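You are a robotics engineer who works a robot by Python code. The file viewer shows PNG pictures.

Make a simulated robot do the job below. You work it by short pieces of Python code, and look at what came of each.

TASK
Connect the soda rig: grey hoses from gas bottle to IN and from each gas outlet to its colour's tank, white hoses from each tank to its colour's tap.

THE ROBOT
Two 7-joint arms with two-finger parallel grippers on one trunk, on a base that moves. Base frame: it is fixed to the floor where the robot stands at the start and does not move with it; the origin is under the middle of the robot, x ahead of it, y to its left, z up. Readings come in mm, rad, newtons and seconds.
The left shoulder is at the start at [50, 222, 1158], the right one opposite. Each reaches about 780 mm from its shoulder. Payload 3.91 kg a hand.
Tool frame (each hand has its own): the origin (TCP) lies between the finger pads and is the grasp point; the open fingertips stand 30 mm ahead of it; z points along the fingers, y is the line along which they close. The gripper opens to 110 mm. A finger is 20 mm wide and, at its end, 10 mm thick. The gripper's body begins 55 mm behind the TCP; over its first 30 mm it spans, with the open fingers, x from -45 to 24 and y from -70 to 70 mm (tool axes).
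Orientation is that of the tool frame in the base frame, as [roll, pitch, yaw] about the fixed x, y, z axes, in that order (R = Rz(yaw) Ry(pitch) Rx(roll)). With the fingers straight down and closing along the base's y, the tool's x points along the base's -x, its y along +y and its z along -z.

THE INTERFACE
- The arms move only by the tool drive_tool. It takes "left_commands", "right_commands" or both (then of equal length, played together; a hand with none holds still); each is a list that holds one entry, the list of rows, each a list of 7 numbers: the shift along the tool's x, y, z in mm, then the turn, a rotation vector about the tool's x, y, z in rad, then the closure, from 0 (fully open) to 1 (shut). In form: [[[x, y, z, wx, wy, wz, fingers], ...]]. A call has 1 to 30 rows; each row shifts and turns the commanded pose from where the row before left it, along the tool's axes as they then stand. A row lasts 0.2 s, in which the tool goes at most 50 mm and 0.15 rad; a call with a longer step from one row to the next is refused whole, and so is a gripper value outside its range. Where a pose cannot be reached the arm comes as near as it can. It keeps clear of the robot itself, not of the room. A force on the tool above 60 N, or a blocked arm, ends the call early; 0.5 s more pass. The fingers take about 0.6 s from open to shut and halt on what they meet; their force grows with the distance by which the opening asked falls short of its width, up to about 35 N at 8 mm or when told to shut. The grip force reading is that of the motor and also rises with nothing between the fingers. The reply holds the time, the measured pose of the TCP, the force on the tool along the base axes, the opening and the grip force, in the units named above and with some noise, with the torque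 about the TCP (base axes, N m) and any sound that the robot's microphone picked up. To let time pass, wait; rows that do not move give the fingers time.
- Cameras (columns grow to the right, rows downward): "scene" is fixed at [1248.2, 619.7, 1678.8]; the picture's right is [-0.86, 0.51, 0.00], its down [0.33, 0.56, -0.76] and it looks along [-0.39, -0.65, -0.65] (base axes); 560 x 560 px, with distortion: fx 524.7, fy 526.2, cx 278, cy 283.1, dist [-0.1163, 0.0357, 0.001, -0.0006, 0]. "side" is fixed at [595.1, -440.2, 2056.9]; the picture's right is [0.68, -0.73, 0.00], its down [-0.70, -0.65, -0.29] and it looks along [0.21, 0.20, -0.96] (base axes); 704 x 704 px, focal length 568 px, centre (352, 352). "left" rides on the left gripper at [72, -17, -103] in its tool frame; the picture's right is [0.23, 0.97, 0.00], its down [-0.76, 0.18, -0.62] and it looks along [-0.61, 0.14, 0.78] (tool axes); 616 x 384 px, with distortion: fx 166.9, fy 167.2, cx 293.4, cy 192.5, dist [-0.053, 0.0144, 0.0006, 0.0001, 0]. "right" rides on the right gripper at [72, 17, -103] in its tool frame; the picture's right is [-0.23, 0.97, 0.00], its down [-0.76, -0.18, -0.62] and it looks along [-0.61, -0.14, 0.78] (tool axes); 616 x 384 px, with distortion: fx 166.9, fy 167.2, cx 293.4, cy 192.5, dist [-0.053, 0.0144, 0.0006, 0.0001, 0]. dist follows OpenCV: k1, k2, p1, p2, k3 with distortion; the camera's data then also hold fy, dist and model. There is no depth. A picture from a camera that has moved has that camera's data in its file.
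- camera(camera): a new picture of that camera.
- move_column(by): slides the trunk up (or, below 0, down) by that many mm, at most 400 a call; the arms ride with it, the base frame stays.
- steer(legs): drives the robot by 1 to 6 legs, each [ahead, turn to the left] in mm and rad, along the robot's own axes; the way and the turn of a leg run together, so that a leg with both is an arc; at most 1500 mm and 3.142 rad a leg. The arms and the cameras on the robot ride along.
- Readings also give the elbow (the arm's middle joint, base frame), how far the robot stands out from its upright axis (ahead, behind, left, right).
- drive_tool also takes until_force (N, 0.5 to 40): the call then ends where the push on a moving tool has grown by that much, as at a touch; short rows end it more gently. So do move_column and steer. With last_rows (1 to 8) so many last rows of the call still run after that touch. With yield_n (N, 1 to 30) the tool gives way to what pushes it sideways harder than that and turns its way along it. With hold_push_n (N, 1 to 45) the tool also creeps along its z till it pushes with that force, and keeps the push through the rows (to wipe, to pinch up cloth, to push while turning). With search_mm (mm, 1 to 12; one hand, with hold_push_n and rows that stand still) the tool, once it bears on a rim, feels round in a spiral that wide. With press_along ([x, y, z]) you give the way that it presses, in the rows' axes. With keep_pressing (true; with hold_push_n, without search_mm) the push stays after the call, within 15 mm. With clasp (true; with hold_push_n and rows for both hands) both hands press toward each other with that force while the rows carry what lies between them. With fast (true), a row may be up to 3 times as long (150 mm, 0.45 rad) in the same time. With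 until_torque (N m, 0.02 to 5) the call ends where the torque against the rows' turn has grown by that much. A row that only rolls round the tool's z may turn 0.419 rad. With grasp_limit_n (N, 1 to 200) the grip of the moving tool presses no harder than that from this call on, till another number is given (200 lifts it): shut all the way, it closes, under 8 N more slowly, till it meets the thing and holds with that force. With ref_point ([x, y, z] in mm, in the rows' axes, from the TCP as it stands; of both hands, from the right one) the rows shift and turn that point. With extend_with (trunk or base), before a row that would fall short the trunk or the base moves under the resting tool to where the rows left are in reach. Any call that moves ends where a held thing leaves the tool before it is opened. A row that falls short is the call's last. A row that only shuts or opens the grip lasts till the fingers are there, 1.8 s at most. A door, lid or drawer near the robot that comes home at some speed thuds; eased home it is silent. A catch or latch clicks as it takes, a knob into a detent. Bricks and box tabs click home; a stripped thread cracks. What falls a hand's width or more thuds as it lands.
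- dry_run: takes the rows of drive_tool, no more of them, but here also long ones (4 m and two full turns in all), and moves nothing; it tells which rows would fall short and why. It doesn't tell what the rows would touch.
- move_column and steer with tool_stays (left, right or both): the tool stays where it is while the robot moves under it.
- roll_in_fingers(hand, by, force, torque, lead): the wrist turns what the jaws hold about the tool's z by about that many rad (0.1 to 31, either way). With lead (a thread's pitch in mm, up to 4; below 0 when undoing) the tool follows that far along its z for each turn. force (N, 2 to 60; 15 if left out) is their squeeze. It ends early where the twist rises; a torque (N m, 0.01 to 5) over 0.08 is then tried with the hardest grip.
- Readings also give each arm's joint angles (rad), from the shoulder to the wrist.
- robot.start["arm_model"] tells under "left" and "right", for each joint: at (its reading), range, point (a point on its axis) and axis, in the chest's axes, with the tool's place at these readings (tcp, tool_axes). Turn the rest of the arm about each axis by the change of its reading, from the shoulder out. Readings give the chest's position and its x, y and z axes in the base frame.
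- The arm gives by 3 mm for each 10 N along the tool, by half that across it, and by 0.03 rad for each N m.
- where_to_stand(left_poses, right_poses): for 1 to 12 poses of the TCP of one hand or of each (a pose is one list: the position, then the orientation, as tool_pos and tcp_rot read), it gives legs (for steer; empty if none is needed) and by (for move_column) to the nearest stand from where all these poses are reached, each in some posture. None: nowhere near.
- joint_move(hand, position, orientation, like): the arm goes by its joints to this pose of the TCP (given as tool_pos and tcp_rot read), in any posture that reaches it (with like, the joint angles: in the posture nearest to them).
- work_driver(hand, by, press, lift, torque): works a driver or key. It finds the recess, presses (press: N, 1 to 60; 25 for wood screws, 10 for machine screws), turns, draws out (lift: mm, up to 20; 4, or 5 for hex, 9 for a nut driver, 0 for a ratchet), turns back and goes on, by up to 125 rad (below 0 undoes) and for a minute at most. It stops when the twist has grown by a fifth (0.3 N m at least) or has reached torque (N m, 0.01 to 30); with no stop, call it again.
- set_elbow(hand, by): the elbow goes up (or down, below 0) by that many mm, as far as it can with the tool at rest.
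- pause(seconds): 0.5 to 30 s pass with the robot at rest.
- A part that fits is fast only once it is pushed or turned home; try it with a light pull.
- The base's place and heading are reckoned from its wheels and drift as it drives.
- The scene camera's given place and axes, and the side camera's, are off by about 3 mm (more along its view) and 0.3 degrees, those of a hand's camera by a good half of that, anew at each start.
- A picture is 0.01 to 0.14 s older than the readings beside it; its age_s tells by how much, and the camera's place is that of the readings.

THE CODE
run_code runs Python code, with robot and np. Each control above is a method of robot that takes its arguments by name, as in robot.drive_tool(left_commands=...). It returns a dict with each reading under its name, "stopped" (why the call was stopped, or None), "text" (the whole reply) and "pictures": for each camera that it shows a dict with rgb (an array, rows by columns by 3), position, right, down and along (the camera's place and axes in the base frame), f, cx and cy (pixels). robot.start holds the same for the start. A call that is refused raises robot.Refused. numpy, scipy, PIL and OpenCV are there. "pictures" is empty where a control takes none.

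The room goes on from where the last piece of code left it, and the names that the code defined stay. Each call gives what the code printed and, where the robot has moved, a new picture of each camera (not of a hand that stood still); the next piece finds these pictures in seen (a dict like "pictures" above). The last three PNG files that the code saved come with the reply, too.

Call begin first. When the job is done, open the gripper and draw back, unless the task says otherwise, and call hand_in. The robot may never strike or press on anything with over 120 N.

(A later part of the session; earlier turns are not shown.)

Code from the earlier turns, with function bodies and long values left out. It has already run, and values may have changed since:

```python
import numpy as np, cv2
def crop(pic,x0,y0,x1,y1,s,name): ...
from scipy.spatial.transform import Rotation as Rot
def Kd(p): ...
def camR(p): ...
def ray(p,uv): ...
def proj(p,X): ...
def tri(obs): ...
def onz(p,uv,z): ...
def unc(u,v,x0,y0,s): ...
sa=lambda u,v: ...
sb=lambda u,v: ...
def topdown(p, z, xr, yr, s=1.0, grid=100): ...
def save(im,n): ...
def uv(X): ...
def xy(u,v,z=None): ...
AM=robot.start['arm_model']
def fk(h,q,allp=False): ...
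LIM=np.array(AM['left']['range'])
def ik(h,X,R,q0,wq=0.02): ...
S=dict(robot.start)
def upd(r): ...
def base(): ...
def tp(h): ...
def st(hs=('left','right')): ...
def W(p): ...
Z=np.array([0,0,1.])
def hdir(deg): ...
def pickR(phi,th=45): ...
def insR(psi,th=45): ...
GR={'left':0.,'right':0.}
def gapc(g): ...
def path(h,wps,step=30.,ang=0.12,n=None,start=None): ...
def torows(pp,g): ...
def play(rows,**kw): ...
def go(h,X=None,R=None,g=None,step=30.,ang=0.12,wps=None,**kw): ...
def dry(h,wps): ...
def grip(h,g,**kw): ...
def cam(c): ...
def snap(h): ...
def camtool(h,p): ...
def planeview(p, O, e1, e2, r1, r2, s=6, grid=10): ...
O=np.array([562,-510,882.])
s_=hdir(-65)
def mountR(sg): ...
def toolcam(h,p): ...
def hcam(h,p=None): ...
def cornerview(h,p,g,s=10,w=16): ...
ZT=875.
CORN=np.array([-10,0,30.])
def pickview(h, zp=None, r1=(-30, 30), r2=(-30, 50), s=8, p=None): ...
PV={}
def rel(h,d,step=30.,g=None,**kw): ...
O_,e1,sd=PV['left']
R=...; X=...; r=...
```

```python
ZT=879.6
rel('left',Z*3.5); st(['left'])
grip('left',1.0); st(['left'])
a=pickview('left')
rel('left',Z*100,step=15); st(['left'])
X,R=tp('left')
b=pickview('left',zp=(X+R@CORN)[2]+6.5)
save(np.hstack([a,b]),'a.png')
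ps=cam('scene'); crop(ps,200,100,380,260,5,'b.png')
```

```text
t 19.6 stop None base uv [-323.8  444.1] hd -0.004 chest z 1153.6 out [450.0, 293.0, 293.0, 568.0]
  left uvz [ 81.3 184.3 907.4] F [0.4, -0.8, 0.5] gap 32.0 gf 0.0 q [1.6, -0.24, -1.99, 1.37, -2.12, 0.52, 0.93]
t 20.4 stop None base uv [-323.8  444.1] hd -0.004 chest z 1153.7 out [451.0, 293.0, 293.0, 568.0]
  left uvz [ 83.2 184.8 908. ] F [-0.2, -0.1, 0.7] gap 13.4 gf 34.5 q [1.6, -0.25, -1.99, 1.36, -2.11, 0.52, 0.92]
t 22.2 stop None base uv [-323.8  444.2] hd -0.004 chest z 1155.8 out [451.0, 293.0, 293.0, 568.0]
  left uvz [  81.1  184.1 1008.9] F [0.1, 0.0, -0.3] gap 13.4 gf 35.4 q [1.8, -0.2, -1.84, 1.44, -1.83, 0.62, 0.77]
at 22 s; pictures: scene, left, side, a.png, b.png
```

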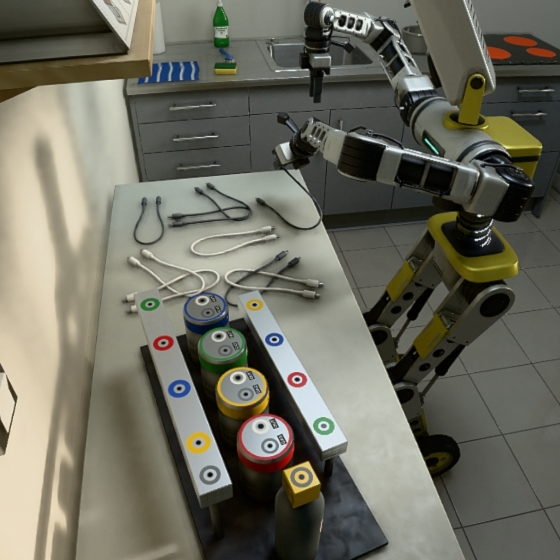

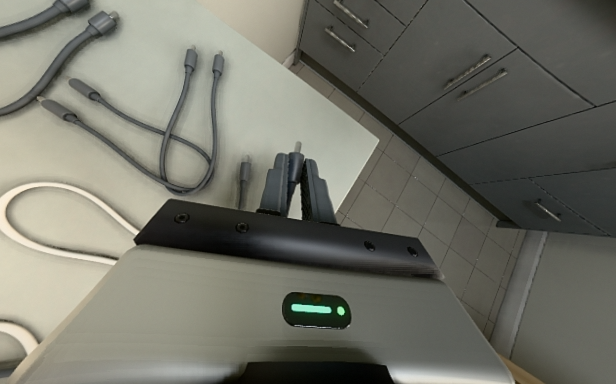

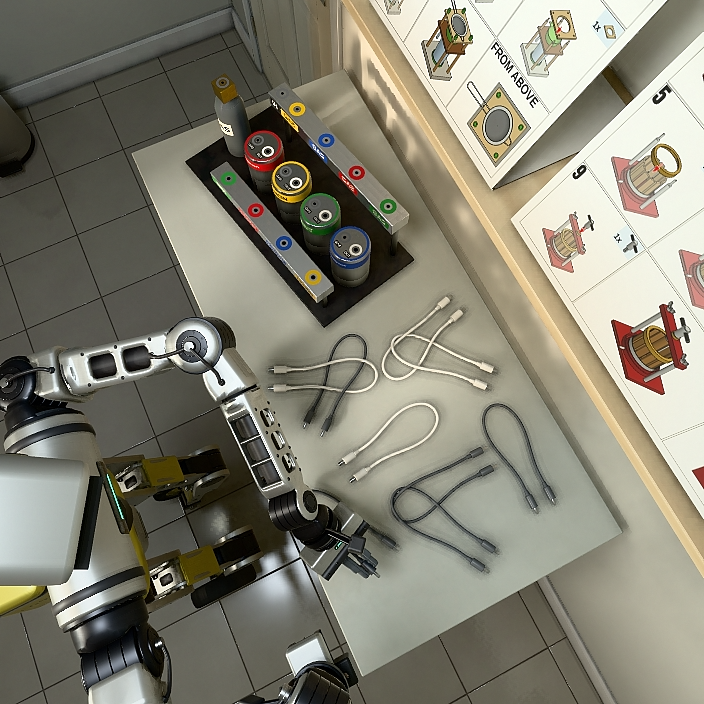

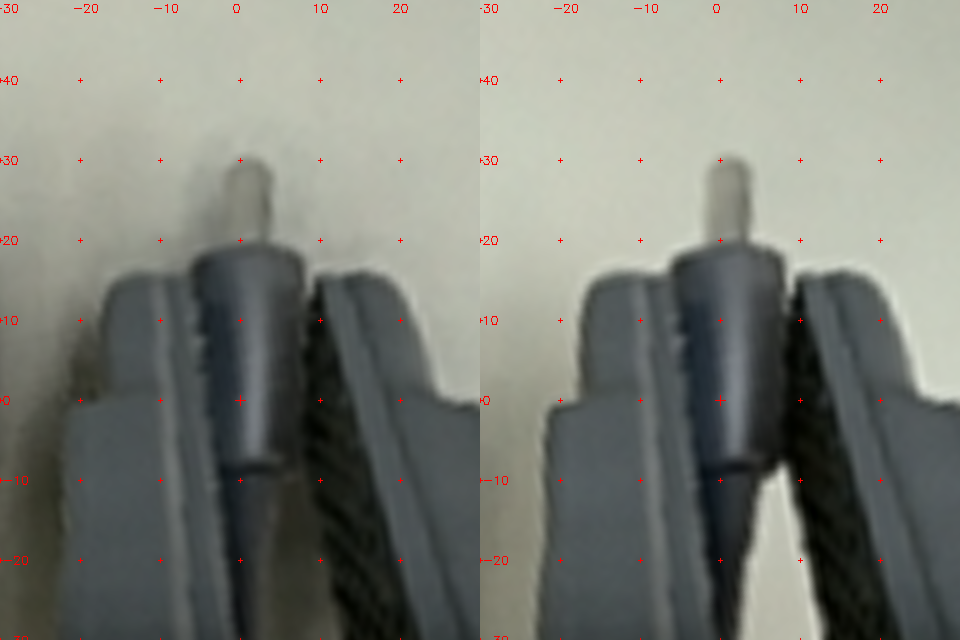

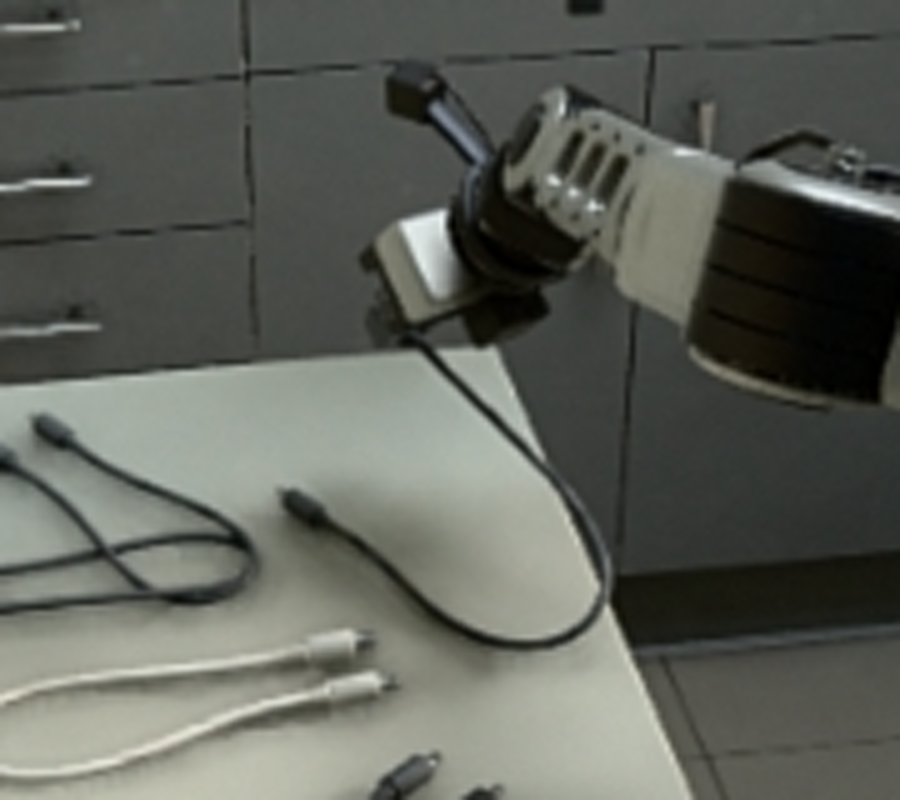

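```python
X,R=tp('left')
go('right',tp('right')[0]+W([-40,-100,0])-W([0,0,0]))
go('left',W([130,200,1230]),R,step=15); upd(robot.pause(seconds=2)); st(['left'])
ps=cam('scene'); crop(ps,180,0,400,260,4,'b.png')
```

```text
t 29.4 stop None base uv [-323.8  444.1] hd -0.004 chest z 1155.8 out [499.0, 293.0, 293.0, 571.0]
  left uvz [ 130.2  197.6 1230.6] F [0.7, 0.6, -0.4] gap 13.3 gf 34.9 q [2.03, -0.21, -1.44, 1.0, -1.33, 1.05, 0.18]
at 30 s; pictures: scene, right, left, side, b.png
```

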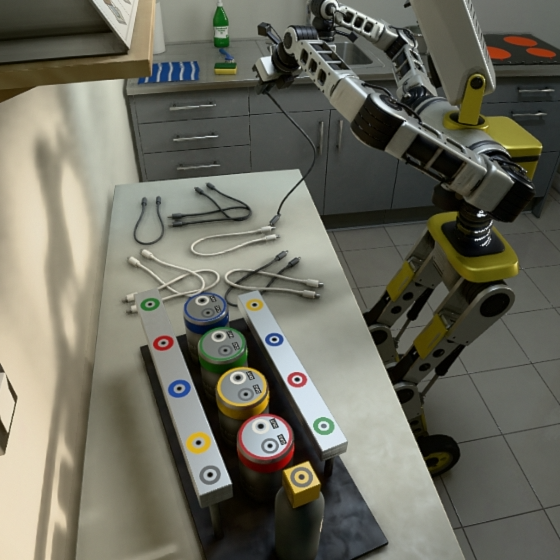

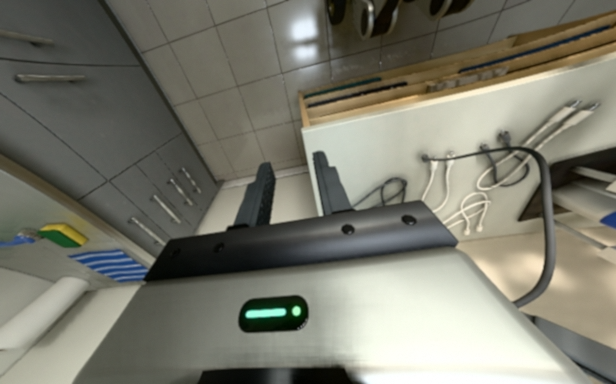

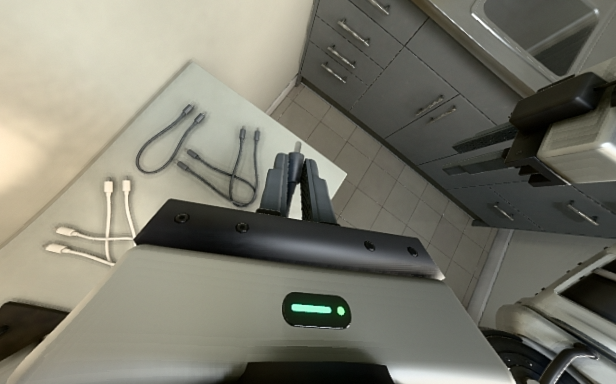

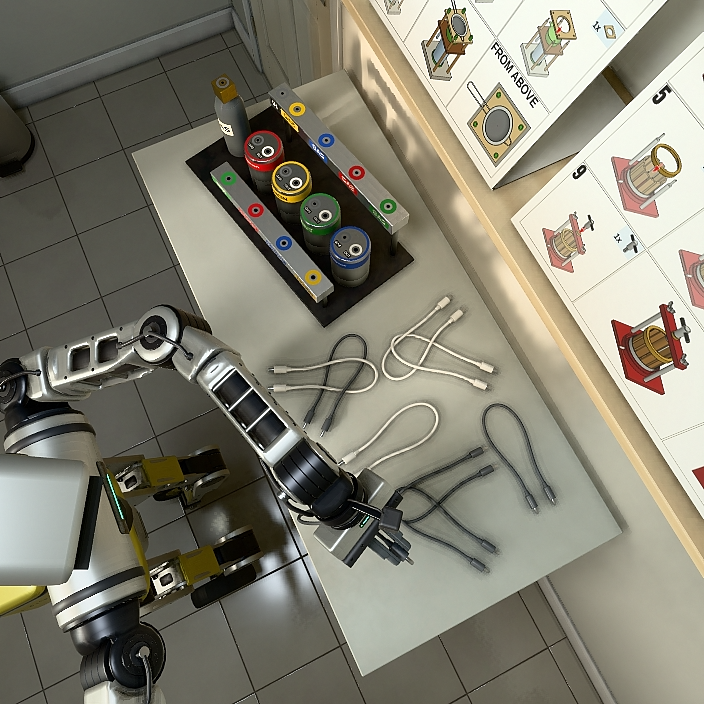

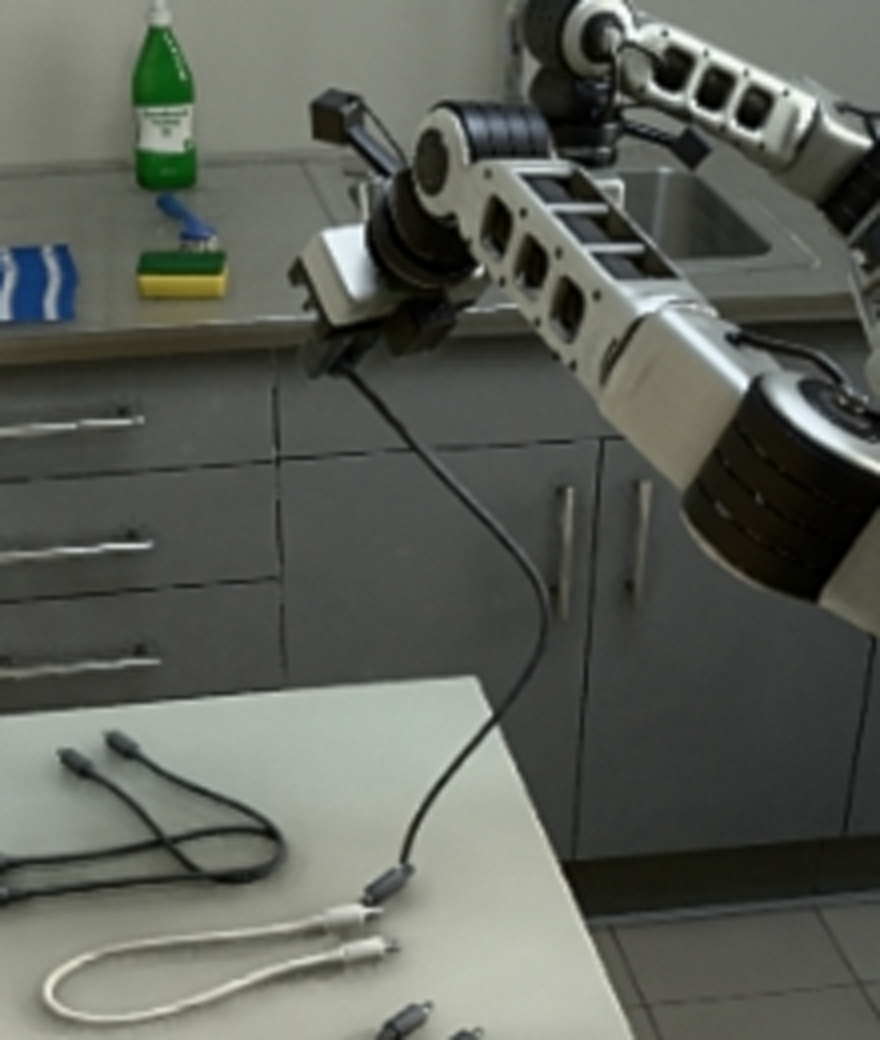

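```python
X,R=tp('left')
go('left',W([110,200,1320]),R,step=15); upd(robot.pause(seconds=2))
ps=cam('scene'); a=cv2.resize(ps['rgb'][0:260,200:400],None,fx=3,fy=3,interpolation=cv2.INTER_CUBIC)
R1=insR(0)
print(Rot.from_matrix(R.T@R1).as_rotvec())
dry('left',[(W([110,380,1280]),R1)])
save(a,'a.png')
```

```text
[-0.  -1.   2.2]
every row is in reach
at 35 s; pictures: scene, left, side, a.png
```

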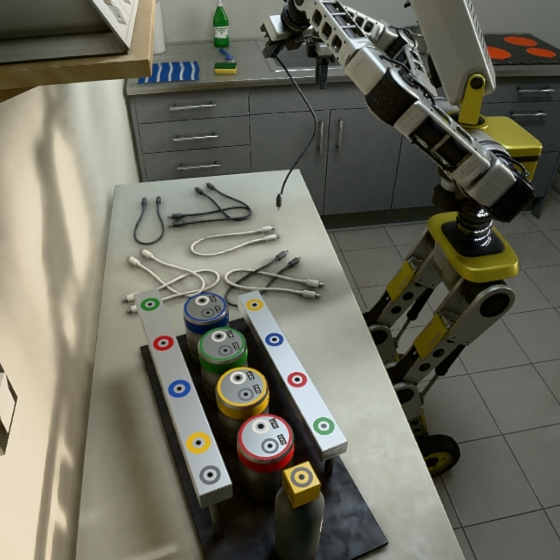

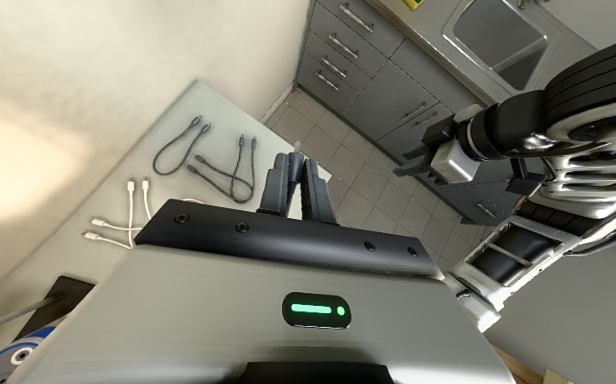

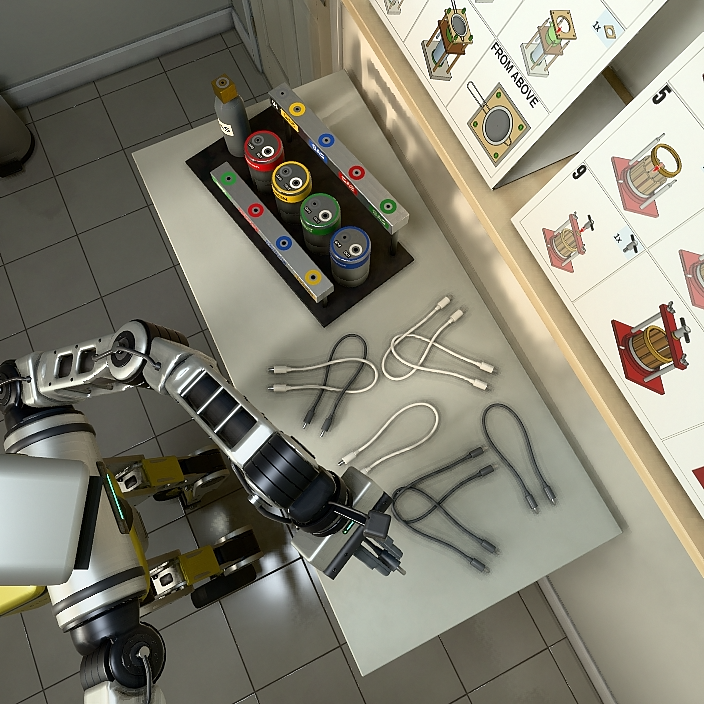

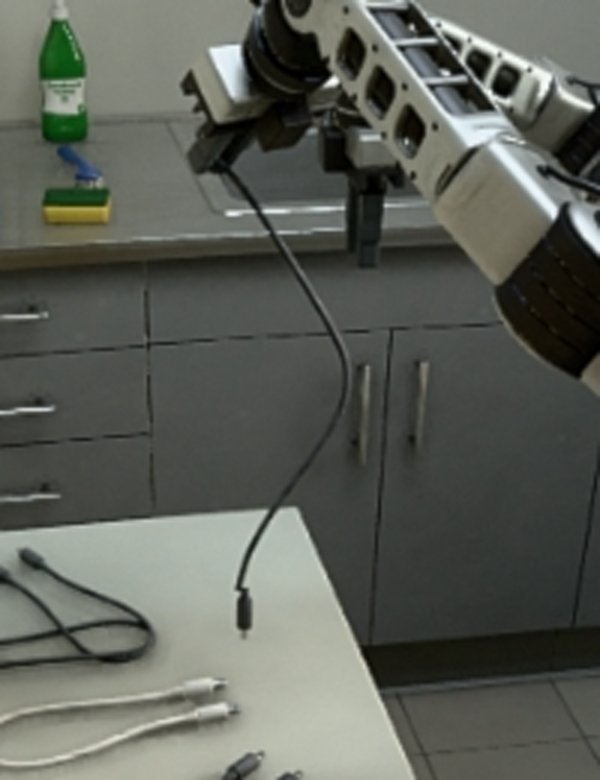

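```python
for z in (930,950,970): print(uv(onz(ps,(281,203),z)))
R1=insR(35)
go('right',W([-20,120,1010]),R1,g=gapc(50)); st()
pr=hcam('right'); ps=cam('scene')
crop(pr,200,60,420,240,4,'a.png'); crop(ps,255,170,315,230,10,'b.png')
```

```text
[113.2 279.1 930. ]
[119.  310.8 950. ]
[124.7 342.6 970. ]
t 39.8 stop None base uv [-323.8  444.1] hd -0.004 chest z 1140.8 out [479.0, 293.0, 293.0, 563.0]
  left uvz [ 111.   201.4 1319.3] F [0.1, 1.2, -0.8] gap 13.3 gf 35.0 q [2.23, -0.34, -1.32, 0.65, -1.19, 1.27, 0.03]
  right uvz [ -34.4   71.4 1069.9] F [-0.2, 0.2, -1.0] gap 50.2 gf 0.0 q [2.88, 2.02, -2.15, 2.33, -1.45, 1.87, -2.98]
at 40 s; pictures: scene, right, side, a.png, b.png
```

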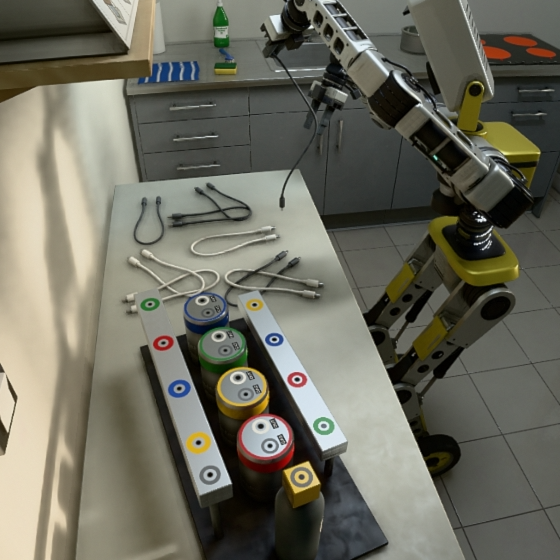

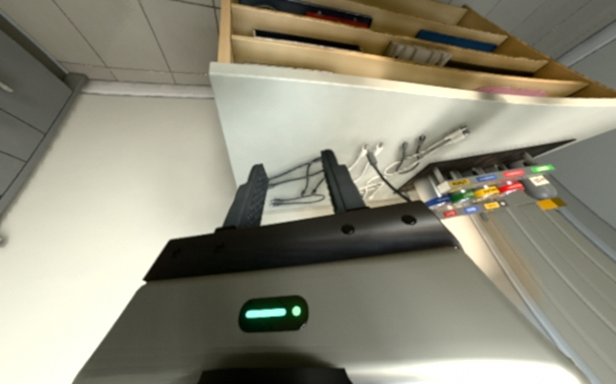

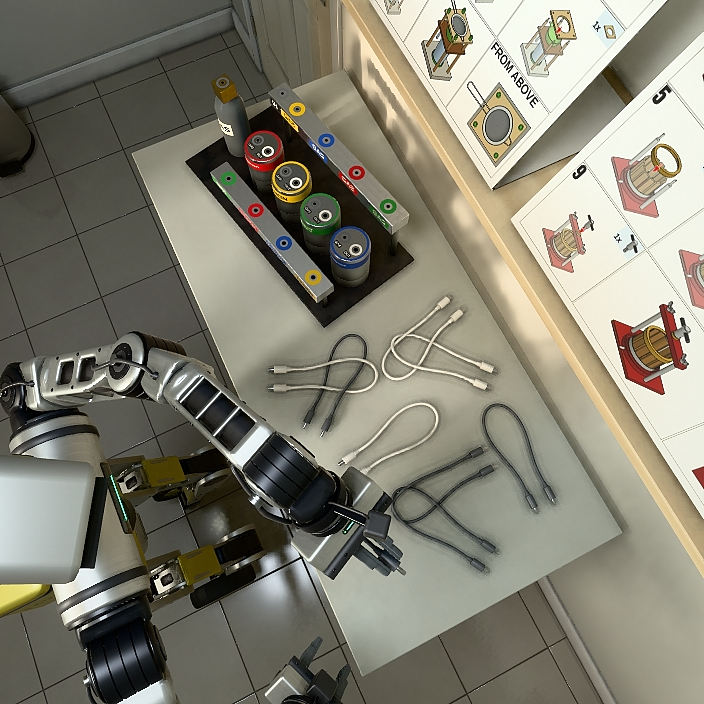

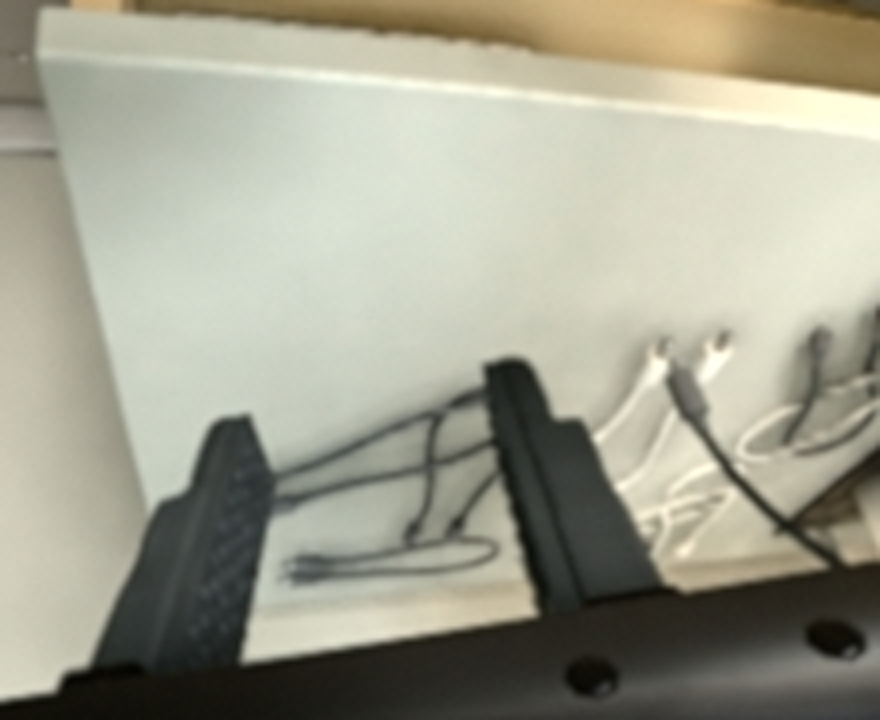

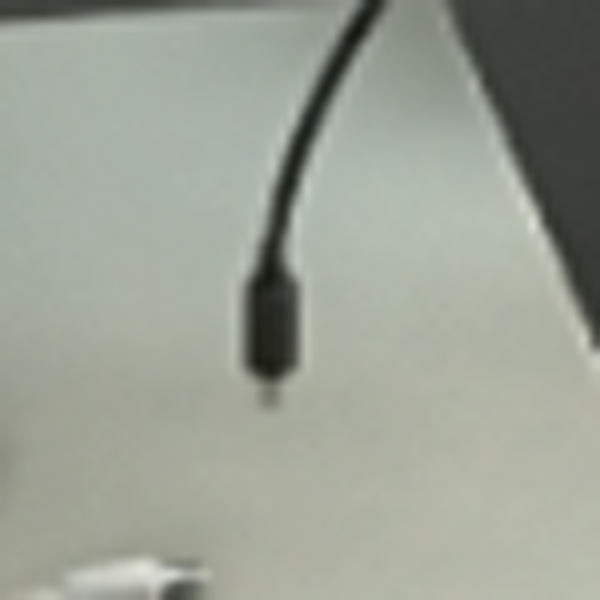

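```python
# fast FK (zero-pose geometry) and posture search
def rot(ax,a):
    x,y,z=ax;c,s=np.cos(a),np.sin(a);C=1-c
    return np.array([[c+x*x*C,x*y*C-z*s,x*z*C+y*s],[y*x*C+z*s,c+y*y*C,y*z*C-x*s],[z*x*C-y*s,z*y*C+x*s,c+z*z*C]])
G0={h:fk(h,np.zeros(7),True) for h in AM}
def fk2(h,q):
    X0,R0,P0,A0=G0[h];R=np.eye(3);t=np.zeros(3);pts=np.zeros((7,3));axs=np.zeros((7,3))
    for i in range(7):
        pts[i]=R@P0[i]+t;axs[i]=R@A0[i];Ri=rot(A0[i],q[i]);t=R@(P0[i]-Ri@P0[i])+t;R=R@Ri
    return R@X0+t,R@R0,pts,axs
def ikn(h,X,R,q,iters=60,qpref=None):
    q=np.array(q,float)
    for it in range(iters):
        x,r,pts,axs=fk2(h,q)
        e=np.r_[X-x,200*Rot.from_matrix(R@r.T).as_rotvec()]
        J=np.vstack([np.cross(axs,x-pts).T,200*axs.T])
        Ji=J.T@np.linalg.inv(J@J.T+30*np.eye(6))
        dq=Ji@e
        if qpref is not None and it<iters-8: dq+=(np.eye(7)-Ji@J)@(0.3*(qpref-q))
        m=np.abs(dq).max()
        if m>0.3: dq*=0.3/m
        q=np.clip(q+dq,LIM[:,0]+.02,LIM[:,1]-.02)
        if m<1e-4 and np.linalg.norm(e)<.3: break
    x,r,pts,axs=fk2(h,q)
    return q,np.linalg.norm(np.r_[X-x,200*Rot.from_matrix(R@r.T).as_rotvec()])
def chest(): return np.array(S['chest position'],float),np.array(S['chest axes'],float).T
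def tochest(X,R,ch=None):
    c,C=chest() if ch is None else ch
    return C.T@(X-c),C.T@R
def mirror(q): return np.array(q)*np.array([1,1,-1,1,-1,1,-1])
rng=np.random.default_rng(0)
def postures(h,X,R,ch=None,n=30,show=True,top=5):
    Xc,Rc=tochest(X,R,ch); c,C=chest() if ch is None else ch; out=[]
    for i in range(n):
        q0=np.array([rng.uniform(0,2),rng.uniform(0,1.5),rng.uniform(-1.6,.3),rng.uniform(.5,2),rng.uniform(-2,2),rng.uniform(-1.5,1.5),rng.uniform(-2,2)])
        if h=='right': q0=mirror(q0)
        q,e=ikn(h,Xc,Rc,q0,40)
        if e<1.5:
            marg=np.minimum(q-LIM[:,0],LIM[:,1]-q); out.append((-(1/(marg+.05)**2).sum(),marg.min(),q,c+C@fk2(h,q)[2][3]))
    out.sort(key=lambda a:-a[0])
    if show:
        for o in out[:top]: print('  marg %.2f'%o[1],np.round(o[2],2).tolist(),'elbow',uv(o[3]))
        if not out: print('  none')
    return out
Xp,e=tri([(pr,unc(687,390,200,60,4)),(ps,unc(272,328,255,170,10))]);print(uv(Xp),e)
print('right, safe place');postures('right',W([-40,20,1080]),insR(35))
print('right, grasp');postures('right',Xp-insR(35)@[3,0,23],insR(35))
print('left ins');postures('left',W([150,550,1150]),insR(-20))
print('left pick');postures('left',W([83,185,908]),pickR(-65))
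```

```text
[112.9 295.2 940.9] [np.float64(1.436604864485889), np.float64(1.4366048644858602)]
right, safe place
  marg 0.36 [-0.68, 0.99, 1.37, 2.15, 1.89, -1.6, -0.43] elbow [-366.6  -40.  1024.2]
  marg 0.32 [-0.53, 0.97, 1.3, 2.15, 1.84, -1.69, -0.41] elbow [-349.2  -36.8 1006.4]
  marg 0.28 [-0.47, 0.96, 1.27, 2.15, 1.83, -1.72, -0.4] elbow [-342.7  -35.4 1000.5]
  marg 0.36 [2.48, 0.07, 1.78, 2.15, 1.26, 1.61, 0.52] elbow [ -91.6  177.8 1371.4]
  marg 0.18 [0.83, 2.39, -1.03, 2.16, -0.4, 0.81, 1.98] elbow [-422.6    4.2 1286.6]
right, grasp
  marg 0.20 [0.47, 0.82, -0.48, 2.32, 0.86, -1.33, 0.33] elbow [-166.5    7.4  961.8]
  marg 0.20 [0.44, 0.78, -0.44, 2.32, 0.84, -1.37, 0.3] elbow [-168.1   16.5  950.6]
  marg 0.20 [0.44, 0.77, -0.43, 2.32, 0.84, -1.37, 0.29] elbow [-168.2   17.   950. ]
  marg 0.20 [0.28, 0.29, -0.11, 2.32, 0.64, -1.73, -0.09] elbow [-177.9  136.9  871.5]
  marg 0.20 [0.61, 0.96, -0.67, 2.32, -2.25, 1.21, -2.7] elbow [-160.5  -17.3 1000.8]
left ins
  marg 0.46 [2.3, 0.77, -1.9, 2.05, 1.46, -1.04, 1.04] elbow [-100.3  856.6 1287.8]
  marg 0.43 [1.57, 0.71, -1.04, 2.05, 1.17, -1.58, 0.89] elbow [ -36.9  844.3 1150.4]
  marg 0.35 [1.48, 0.67, -0.93, 2.05, 1.12, -1.65, 0.86] elbow [ -29.8  834.7 1131.2]
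  marg 0.38 [1.51, 0.69, -0.97, 2.05, -2.0, 1.62, -2.27] elbow [ -32.4  838.5 1138.4]
  marg 0.30 [1.42, 0.63, -0.86, 2.05, 1.08, -1.71, 0.83] elbow [ -24.9  826.1 1117. ]
left pick
  marg 0.24 [1.3, -0.16, -1.62, 1.38, -2.25, 0.83, 0.6] elbow [   5.   594.  1061.9]
  marg 0.24 [1.2, -0.17, -1.51, 1.38, -2.31, 0.91, 0.51] elbow [  -3.9  593.7 1035.7]
  marg 0.23 [1.41, -0.18, -1.73, 1.38, 0.96, -0.74, -2.45] elbow [  10.7  591.  1090.4]
  marg 0.24 [1.25, -0.16, -1.57, 1.38, 0.87, -0.86, -2.58] elbow [   1.3  594.2 1049.8]
  marg 0.19 [1.55, -0.21, -1.89, 1.38, -2.11, 0.61, 0.83] elbow [  12.5  581.8 1129. ]
at 40 s; pictures: none, as the robot has not moved
```

```python
go('left',W([150,450,1270]),insR(-25),step=20,ang=0.08); st(['left'])
def jm(h,X,R,q):
    r=upd(robot.joint_move(hand=h,position=[float(a) for a in X],orientation=[float(a) for a in Rot.from_matrix(R).as_euler('xyz')],like=[float(a) for a in q]))
    if r['stopped']: print('STOPPED',r['stopped'])
    return r
X=W([-30,0,1090]);R=insR(10)
o=postures('right',X,R,top=8)
```

```text
t 47.5 stop None base uv [-323.8  444.1] hd -0.004 chest z 1147.1 out [509.0, 293.0, 388.0, 562.0]
  left uvz [ 150.4  449.5 1269.4] F [0.5, -0.2, -0.8] gap 13.4 gf 35.4 q [2.14, 0.42, -1.4, 1.64, -1.6, 1.4, -2.26]
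  marg 0.22 [-0.57, 0.96, 1.35, 2.29, 1.57, -1.61, -0.0] elbow [-359.3  -36.6 1013.8]
  marg 0.22 [-0.73, 0.97, 1.43, 2.29, 1.61, -1.51, -0.01] elbow [-377.6  -39.2 1032.7]
  marg 0.22 [-0.45, 0.94, 1.28, 2.29, 1.54, -1.68, -0.01] elbow [-342.9  -33.3  999.4]
  marg 0.20 [-0.26, 0.9, 1.19, 2.29, 1.49, -1.81, -0.01] elbow [-315.5  -26.6  979.7]
  marg 0.22 [2.21, -0.07, 1.6, 2.29, 1.62, 1.73, 0.78] elbow [ -38.1  216.9 1325. ]
  marg 0.18 [-0.23, 0.89, 1.18, 2.29, 1.48, -1.83, -0.01] elbow [-311.4  -25.4  977.1]
  marg 0.17 [-0.21, 0.88, 1.17, 2.29, 1.47, -1.84, -0.02] elbow [-307.4  -24.3  974.8]
  marg 0.20 [2.14, -0.07, 1.56, 2.29, 1.65, 1.8, 0.79] elbow [ -26.4  217.  1308.2]
at 48 s; pictures: scene, left, side
```

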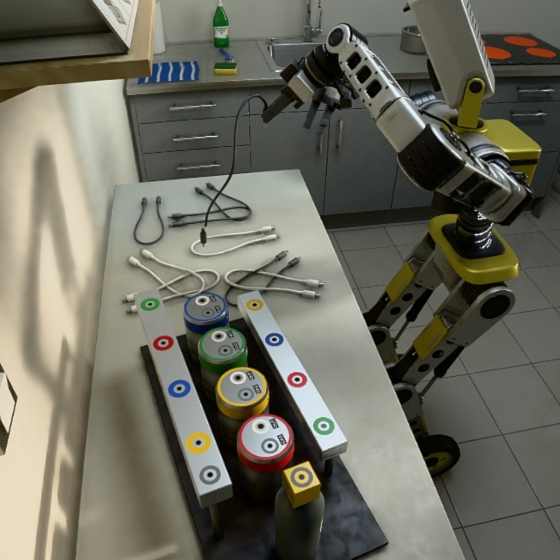

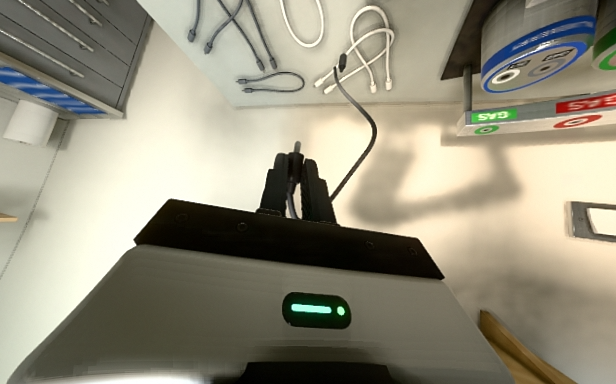

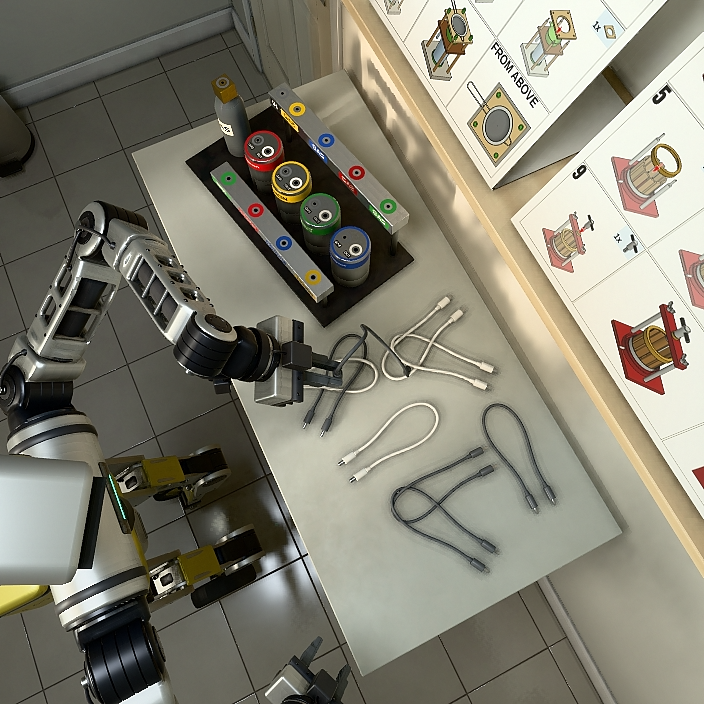

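```python
go('left',W([130,400,1320]),insR(-25),step=15)
X=W([10,0,1080]);R=insR(10)
o=postures('right',X,R,top=4)
cands=[a for a in o if a[2][5]<0]
jm('right',X,R,cands[0][2]); st()
upd(robot.pause(seconds=2))
pl_=hcam('left'); ps=cam('scene'); pd=cam('side')
crop(pl_,280,20,400,110,6,'a.png')
```

```text
marg 0.29 [-0.33, 0.99, 1.07, 2.23, 1.43, -1.62, 0.01] elbow [-318.   -40.2 1002.8]
  marg 0.29 [-0.31, 0.98, 1.06, 2.23, 1.43, -1.63, 0.01] elbow [-315.9  -39.4 1000.8]
  marg 0.28 [-0.18, 0.93, 0.99, 2.23, 1.38, -1.72, -0.01] elbow [-296.5  -31.5  984.3]
  marg 0.24 [-0.11, 0.91, 0.97, 2.23, 1.36, -1.77, -0.02] elbow [-286.4  -27.1  976.9]
t 60.0 stop None base uv [-323.8  444.2] hd -0.004 chest z 1148.6 out [489.0, 293.0, 338.0, 545.0]
  left uvz [ 129.8  400.4 1318.3] F [-0.2, -0.1, -1.5] gap 13.4 gf 34.9 q [2.25, 0.24, -1.38, 1.45, -1.54, 1.46, -2.25]
  right uvz [  10.1    0.4 1080.7] F [-0.1, 0.6, -0.4] gap 50.2 gf 0.0 q [-0.39, 1.0, 1.1, 2.22, 1.45, -1.58, 0.01]
at 62 s; pictures: scene, right, left, side, a.png
```

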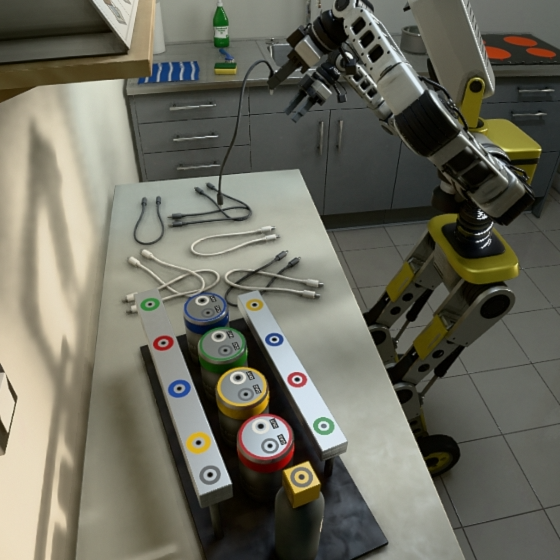

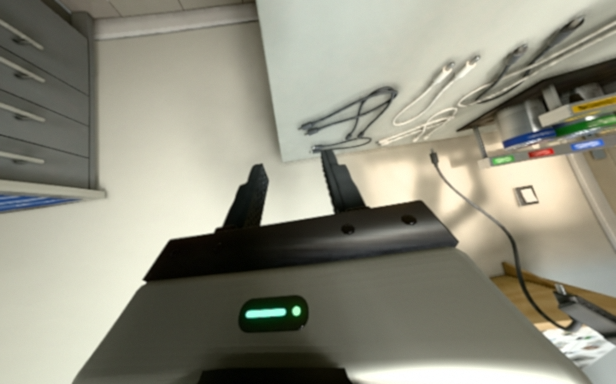

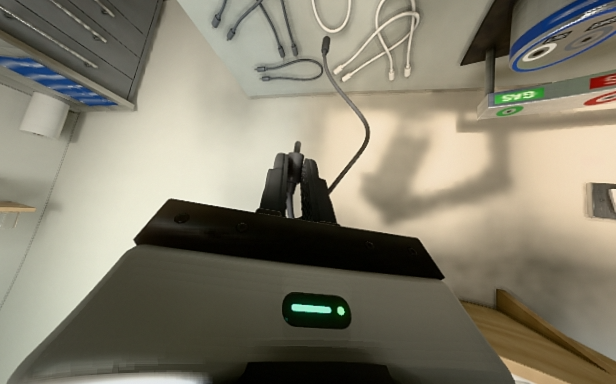

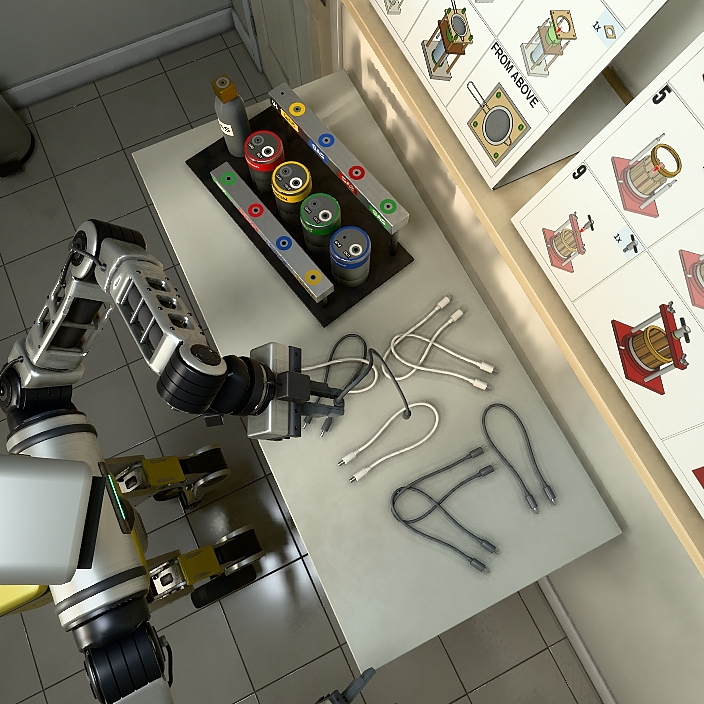

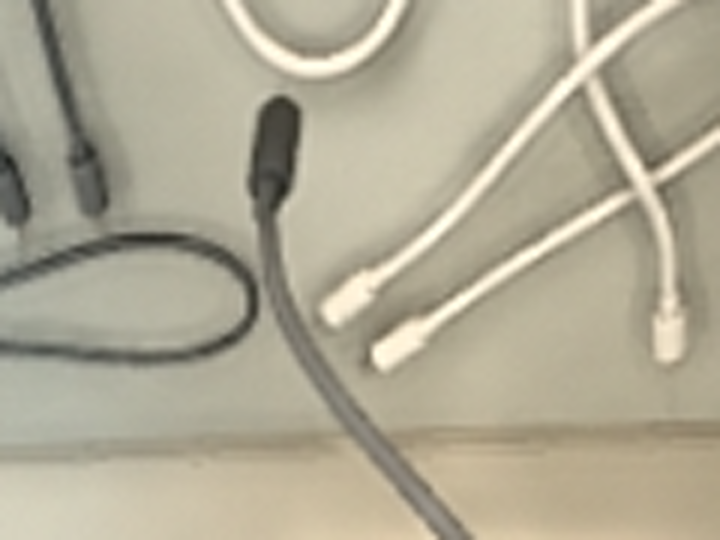

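```python
ims=[]
for i in range(6):
    robot.pause(seconds=0.5); p=cam('left'); ims.append(cv2.resize(p['rgb'][25:70,305:345],None,fx=5,fy=5,interpolation=cv2.INTER_CUBIC))
save(np.hstack(ims),'a.png')
pr=hcam('right',seen['right'])
Xp,e=tri([(pl_,unc(274,148,280,20,6)),(pr,(434,158))]);print(uv(Xp),e)
Xq,e=tri([(ps,(219.5,200)),(pd,(407,413))]);print(uv(Xq),e)
GC=np.array([2.9,0,22.9])
R=insR(25); Xg=Xp-R@GC
o=postures('right',Xg,R,top=2)
dry('right',[(Xg-hdir(25)*60,R),(Xg,R)])
```

```text
[ 271.1  372.3 1023.9] [np.float64(2.4684372651161337), np.float64(2.4684372651161155)]
[ 279.3  380.5 1018.1] [np.float64(1.9702670520155041), np.float64(1.9702670520153966)]
  marg 0.85 [1.45, 0.58, -1.32, 1.66, 1.01, -1.13, 0.69] elbow [ -19.    72.1 1123.4]
  marg 0.62 [1.13, 0.43, -0.86, 1.66, 0.79, -1.39, 0.47] elbow [ -21.4  108.3 1042.7]
every row is in reach
at 65 s; pictures: scene, side, a.png
```

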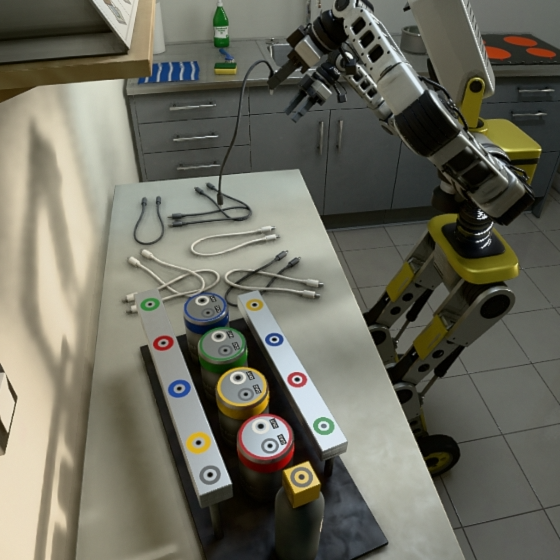

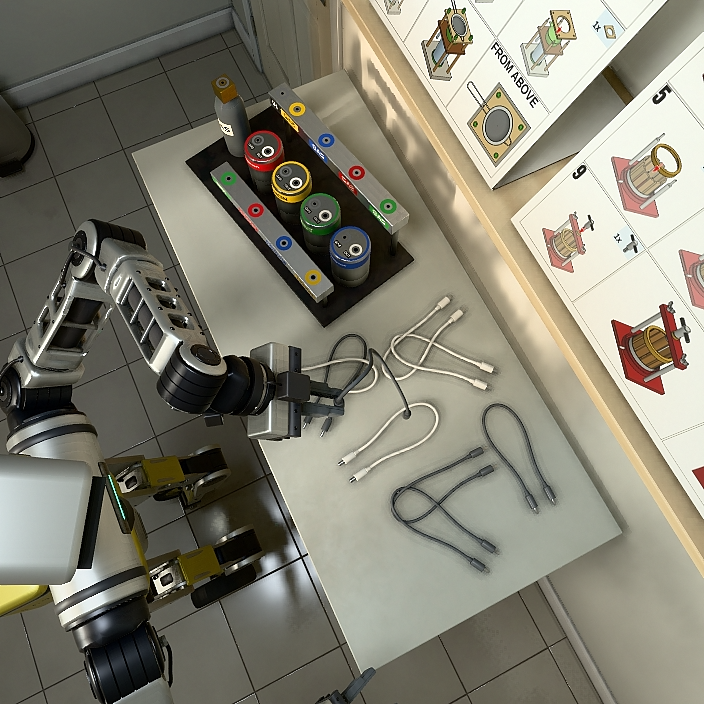

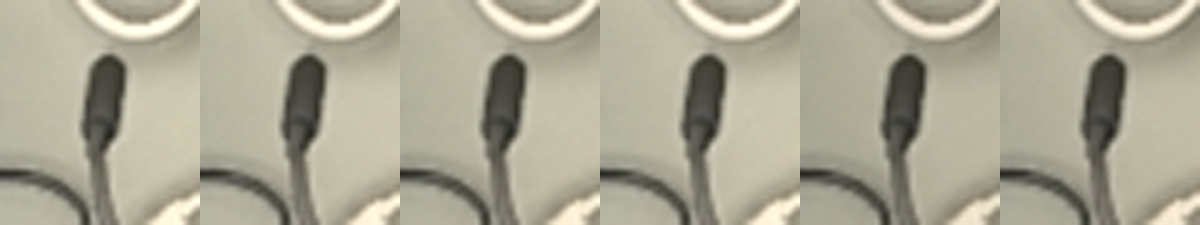

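```python
go('right',wps=[(Xg-hdir(25)*120,R),(Xg-hdir(25)*45,R)],g=gapc(50)); upd(robot.pause(seconds=1)); st()
def zoomat(p,X,w=30,s=8,marks=()):
    c=proj(p,X); x0,y0=int(round(c[0]))-w,int(round(c[1]))-w
    M=np.array([[s,0,-(x0-.5)*s-.5],[0,s,-(y0-.5)*s-.5]],float)
    im=cv2.warpAffine(p['rgb'],M,(2*w*s,2*w*s),flags=cv2.INTER_CUBIC)
    for m in marks:
        a=(proj(p,m)-[x0,y0]+.5)*s-.5; cv2.drawMarker(im,(int(round(a[0])),int(round(a[1]))),(255,0,0),cv2.MARKER_CROSS,7,1)
    return im,(lambda u,v:unc(u,v,x0,y0,s))
def stereo(X,marks=(),w=30,s=8,cams=('left','right')):
    global ST
    ST=[];ims=[]
    for h in cams:
        p=hcam(h) if h in('left','right') else cam(h); im,f=zoomat(p,X,w,s,marks); ims.append(im); ST.append((p,f,2*w*s))
    return np.hstack(ims)
def stri(*px):
    obs=[]
    for q in px:
        i=int(q[0]//ST[0][2]); obs.append((ST[i][0],ST[i][1](q[0]-i*ST[0][2],q[1])))
    return tri(obs)
XR,RR=tp('right')
save(stereo(Xp,[Xp+Z*14,Xp,Xp-Z*14]+[XR+RR@[x,y,30] for x in(-9,9) for y in(-25,25)],w=36),'a.png')
```

```text
t 69.6 stop None base uv [-323.8  444.1] hd -0.004 chest z 1157.5 out [584.0, 293.0, 340.0, 441.0]
  left uvz [ 129.8  400.3 1318.3] F [0.2, -0.1, -1.3] gap 13.3 gf 34.7 q [2.24, 0.25, -1.38, 1.48, -1.56, 1.45, -2.23]
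  right uvz [ 218.1  346.4 1041. ] F [-0.2, 0.3, 0.0] gap 50.2 gf 0.0 q [-1.0, 2.57, 0.91, 1.87, 1.17, -0.62, 1.14]
at 70 s; pictures: scene, right, side, a.png
```

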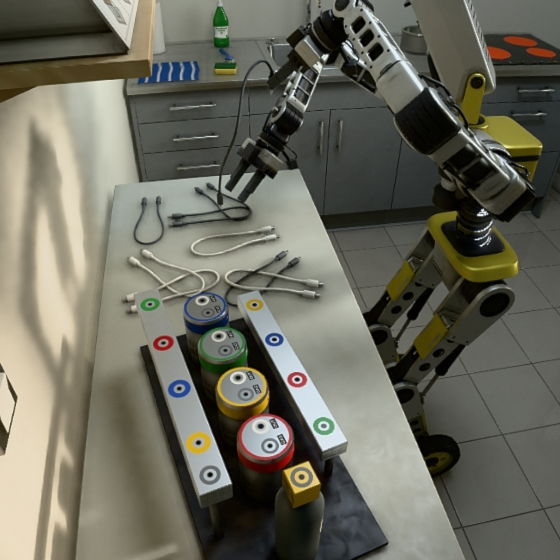

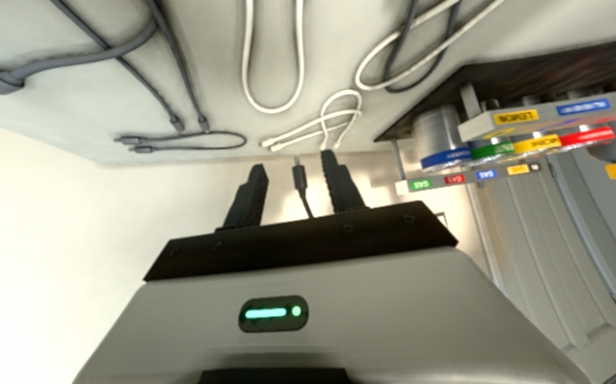

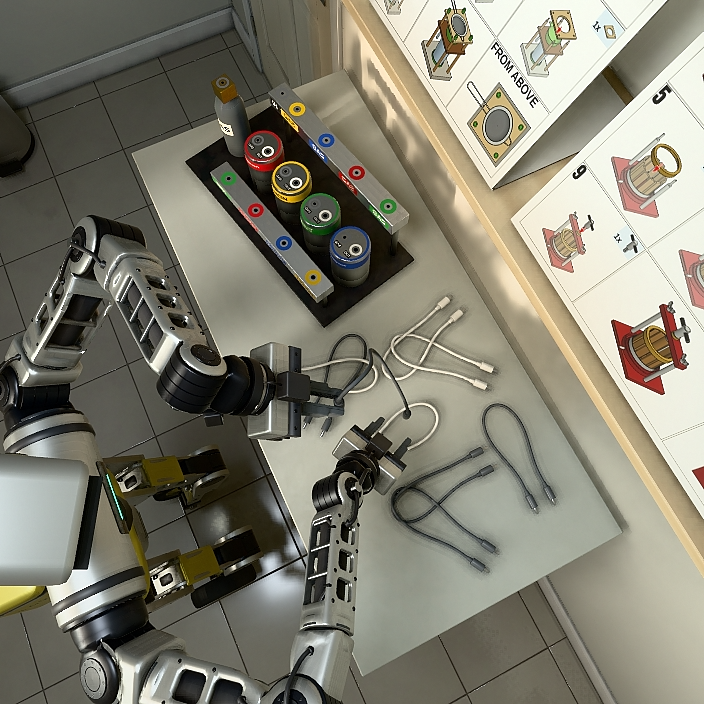

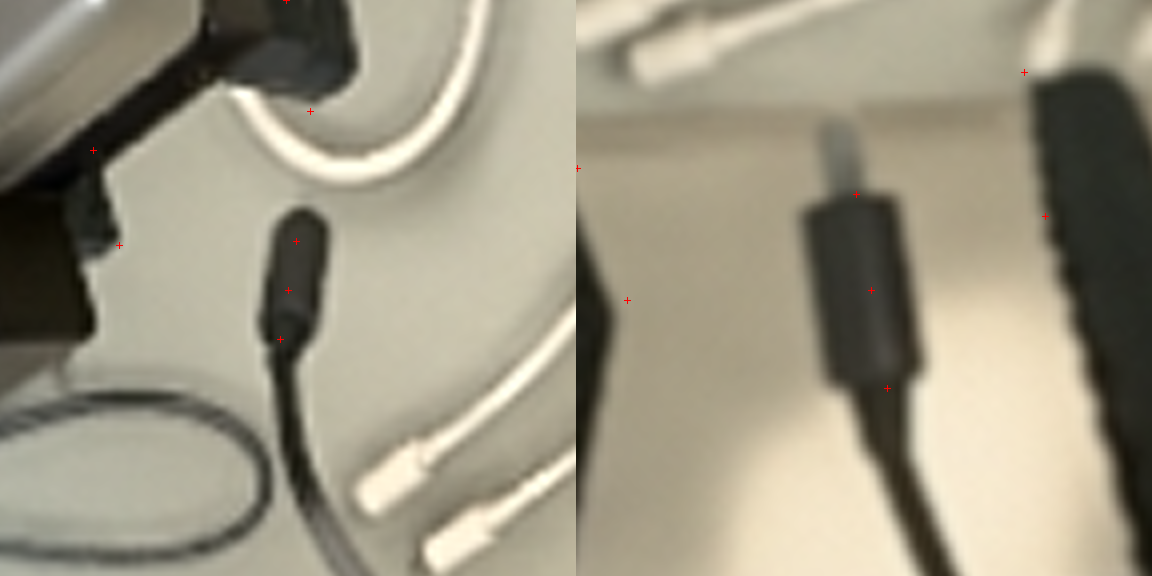

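```python
go('right',wps=[(Xg-hdir(25)*120,R),(W([20,20,1080]),insR(10))]); st(['right'])
X=W([160,200,1080]);o=postures('right',X,insR(20),top=6)
```

```text
t 72.8 stop None base uv [-323.8  444.1] hd -0.004 chest z 1157.0 out [489.0, 293.0, 340.0, 549.0]
  right uvz [  19.8   18.4 1077.6] F [0.8, 0.3, 0.1] gap 50.2 gf 0.1 q [-0.48, 1.03, 1.07, 2.27, 1.44, -1.47, 0.07]
  marg 0.40 [0.89, 0.99, -0.51, 2.12, 1.09, -1.44, 0.46] elbow [-133.1  -25.3 1061.5]
  marg 0.36 [0.75, 0.77, -0.27, 2.12, 0.96, -1.65, 0.34] elbow [-115.7   13.7 1011.1]
  marg 0.40 [-0.6, 2.09, 0.63, 2.12, 1.39, -0.66, 0.76] elbow [-175.   -34.7 1278.6]
  marg 0.37 [1.0, 1.07, -0.68, 2.12, -2.0, 1.34, -2.63] elbow [-140.6  -38.3 1088.2]
  marg 0.29 [0.84, 0.93, -0.44, 2.12, -2.08, 1.5, -2.71] elbow [-128.4  -16.  1046.6]
  marg 0.15 [0.69, 0.51, -0.08, 2.12, 0.79, -1.85, 0.17] elbow [-96.1  72.1 969.8]
at 73 s; pictures: scene, right, side
```

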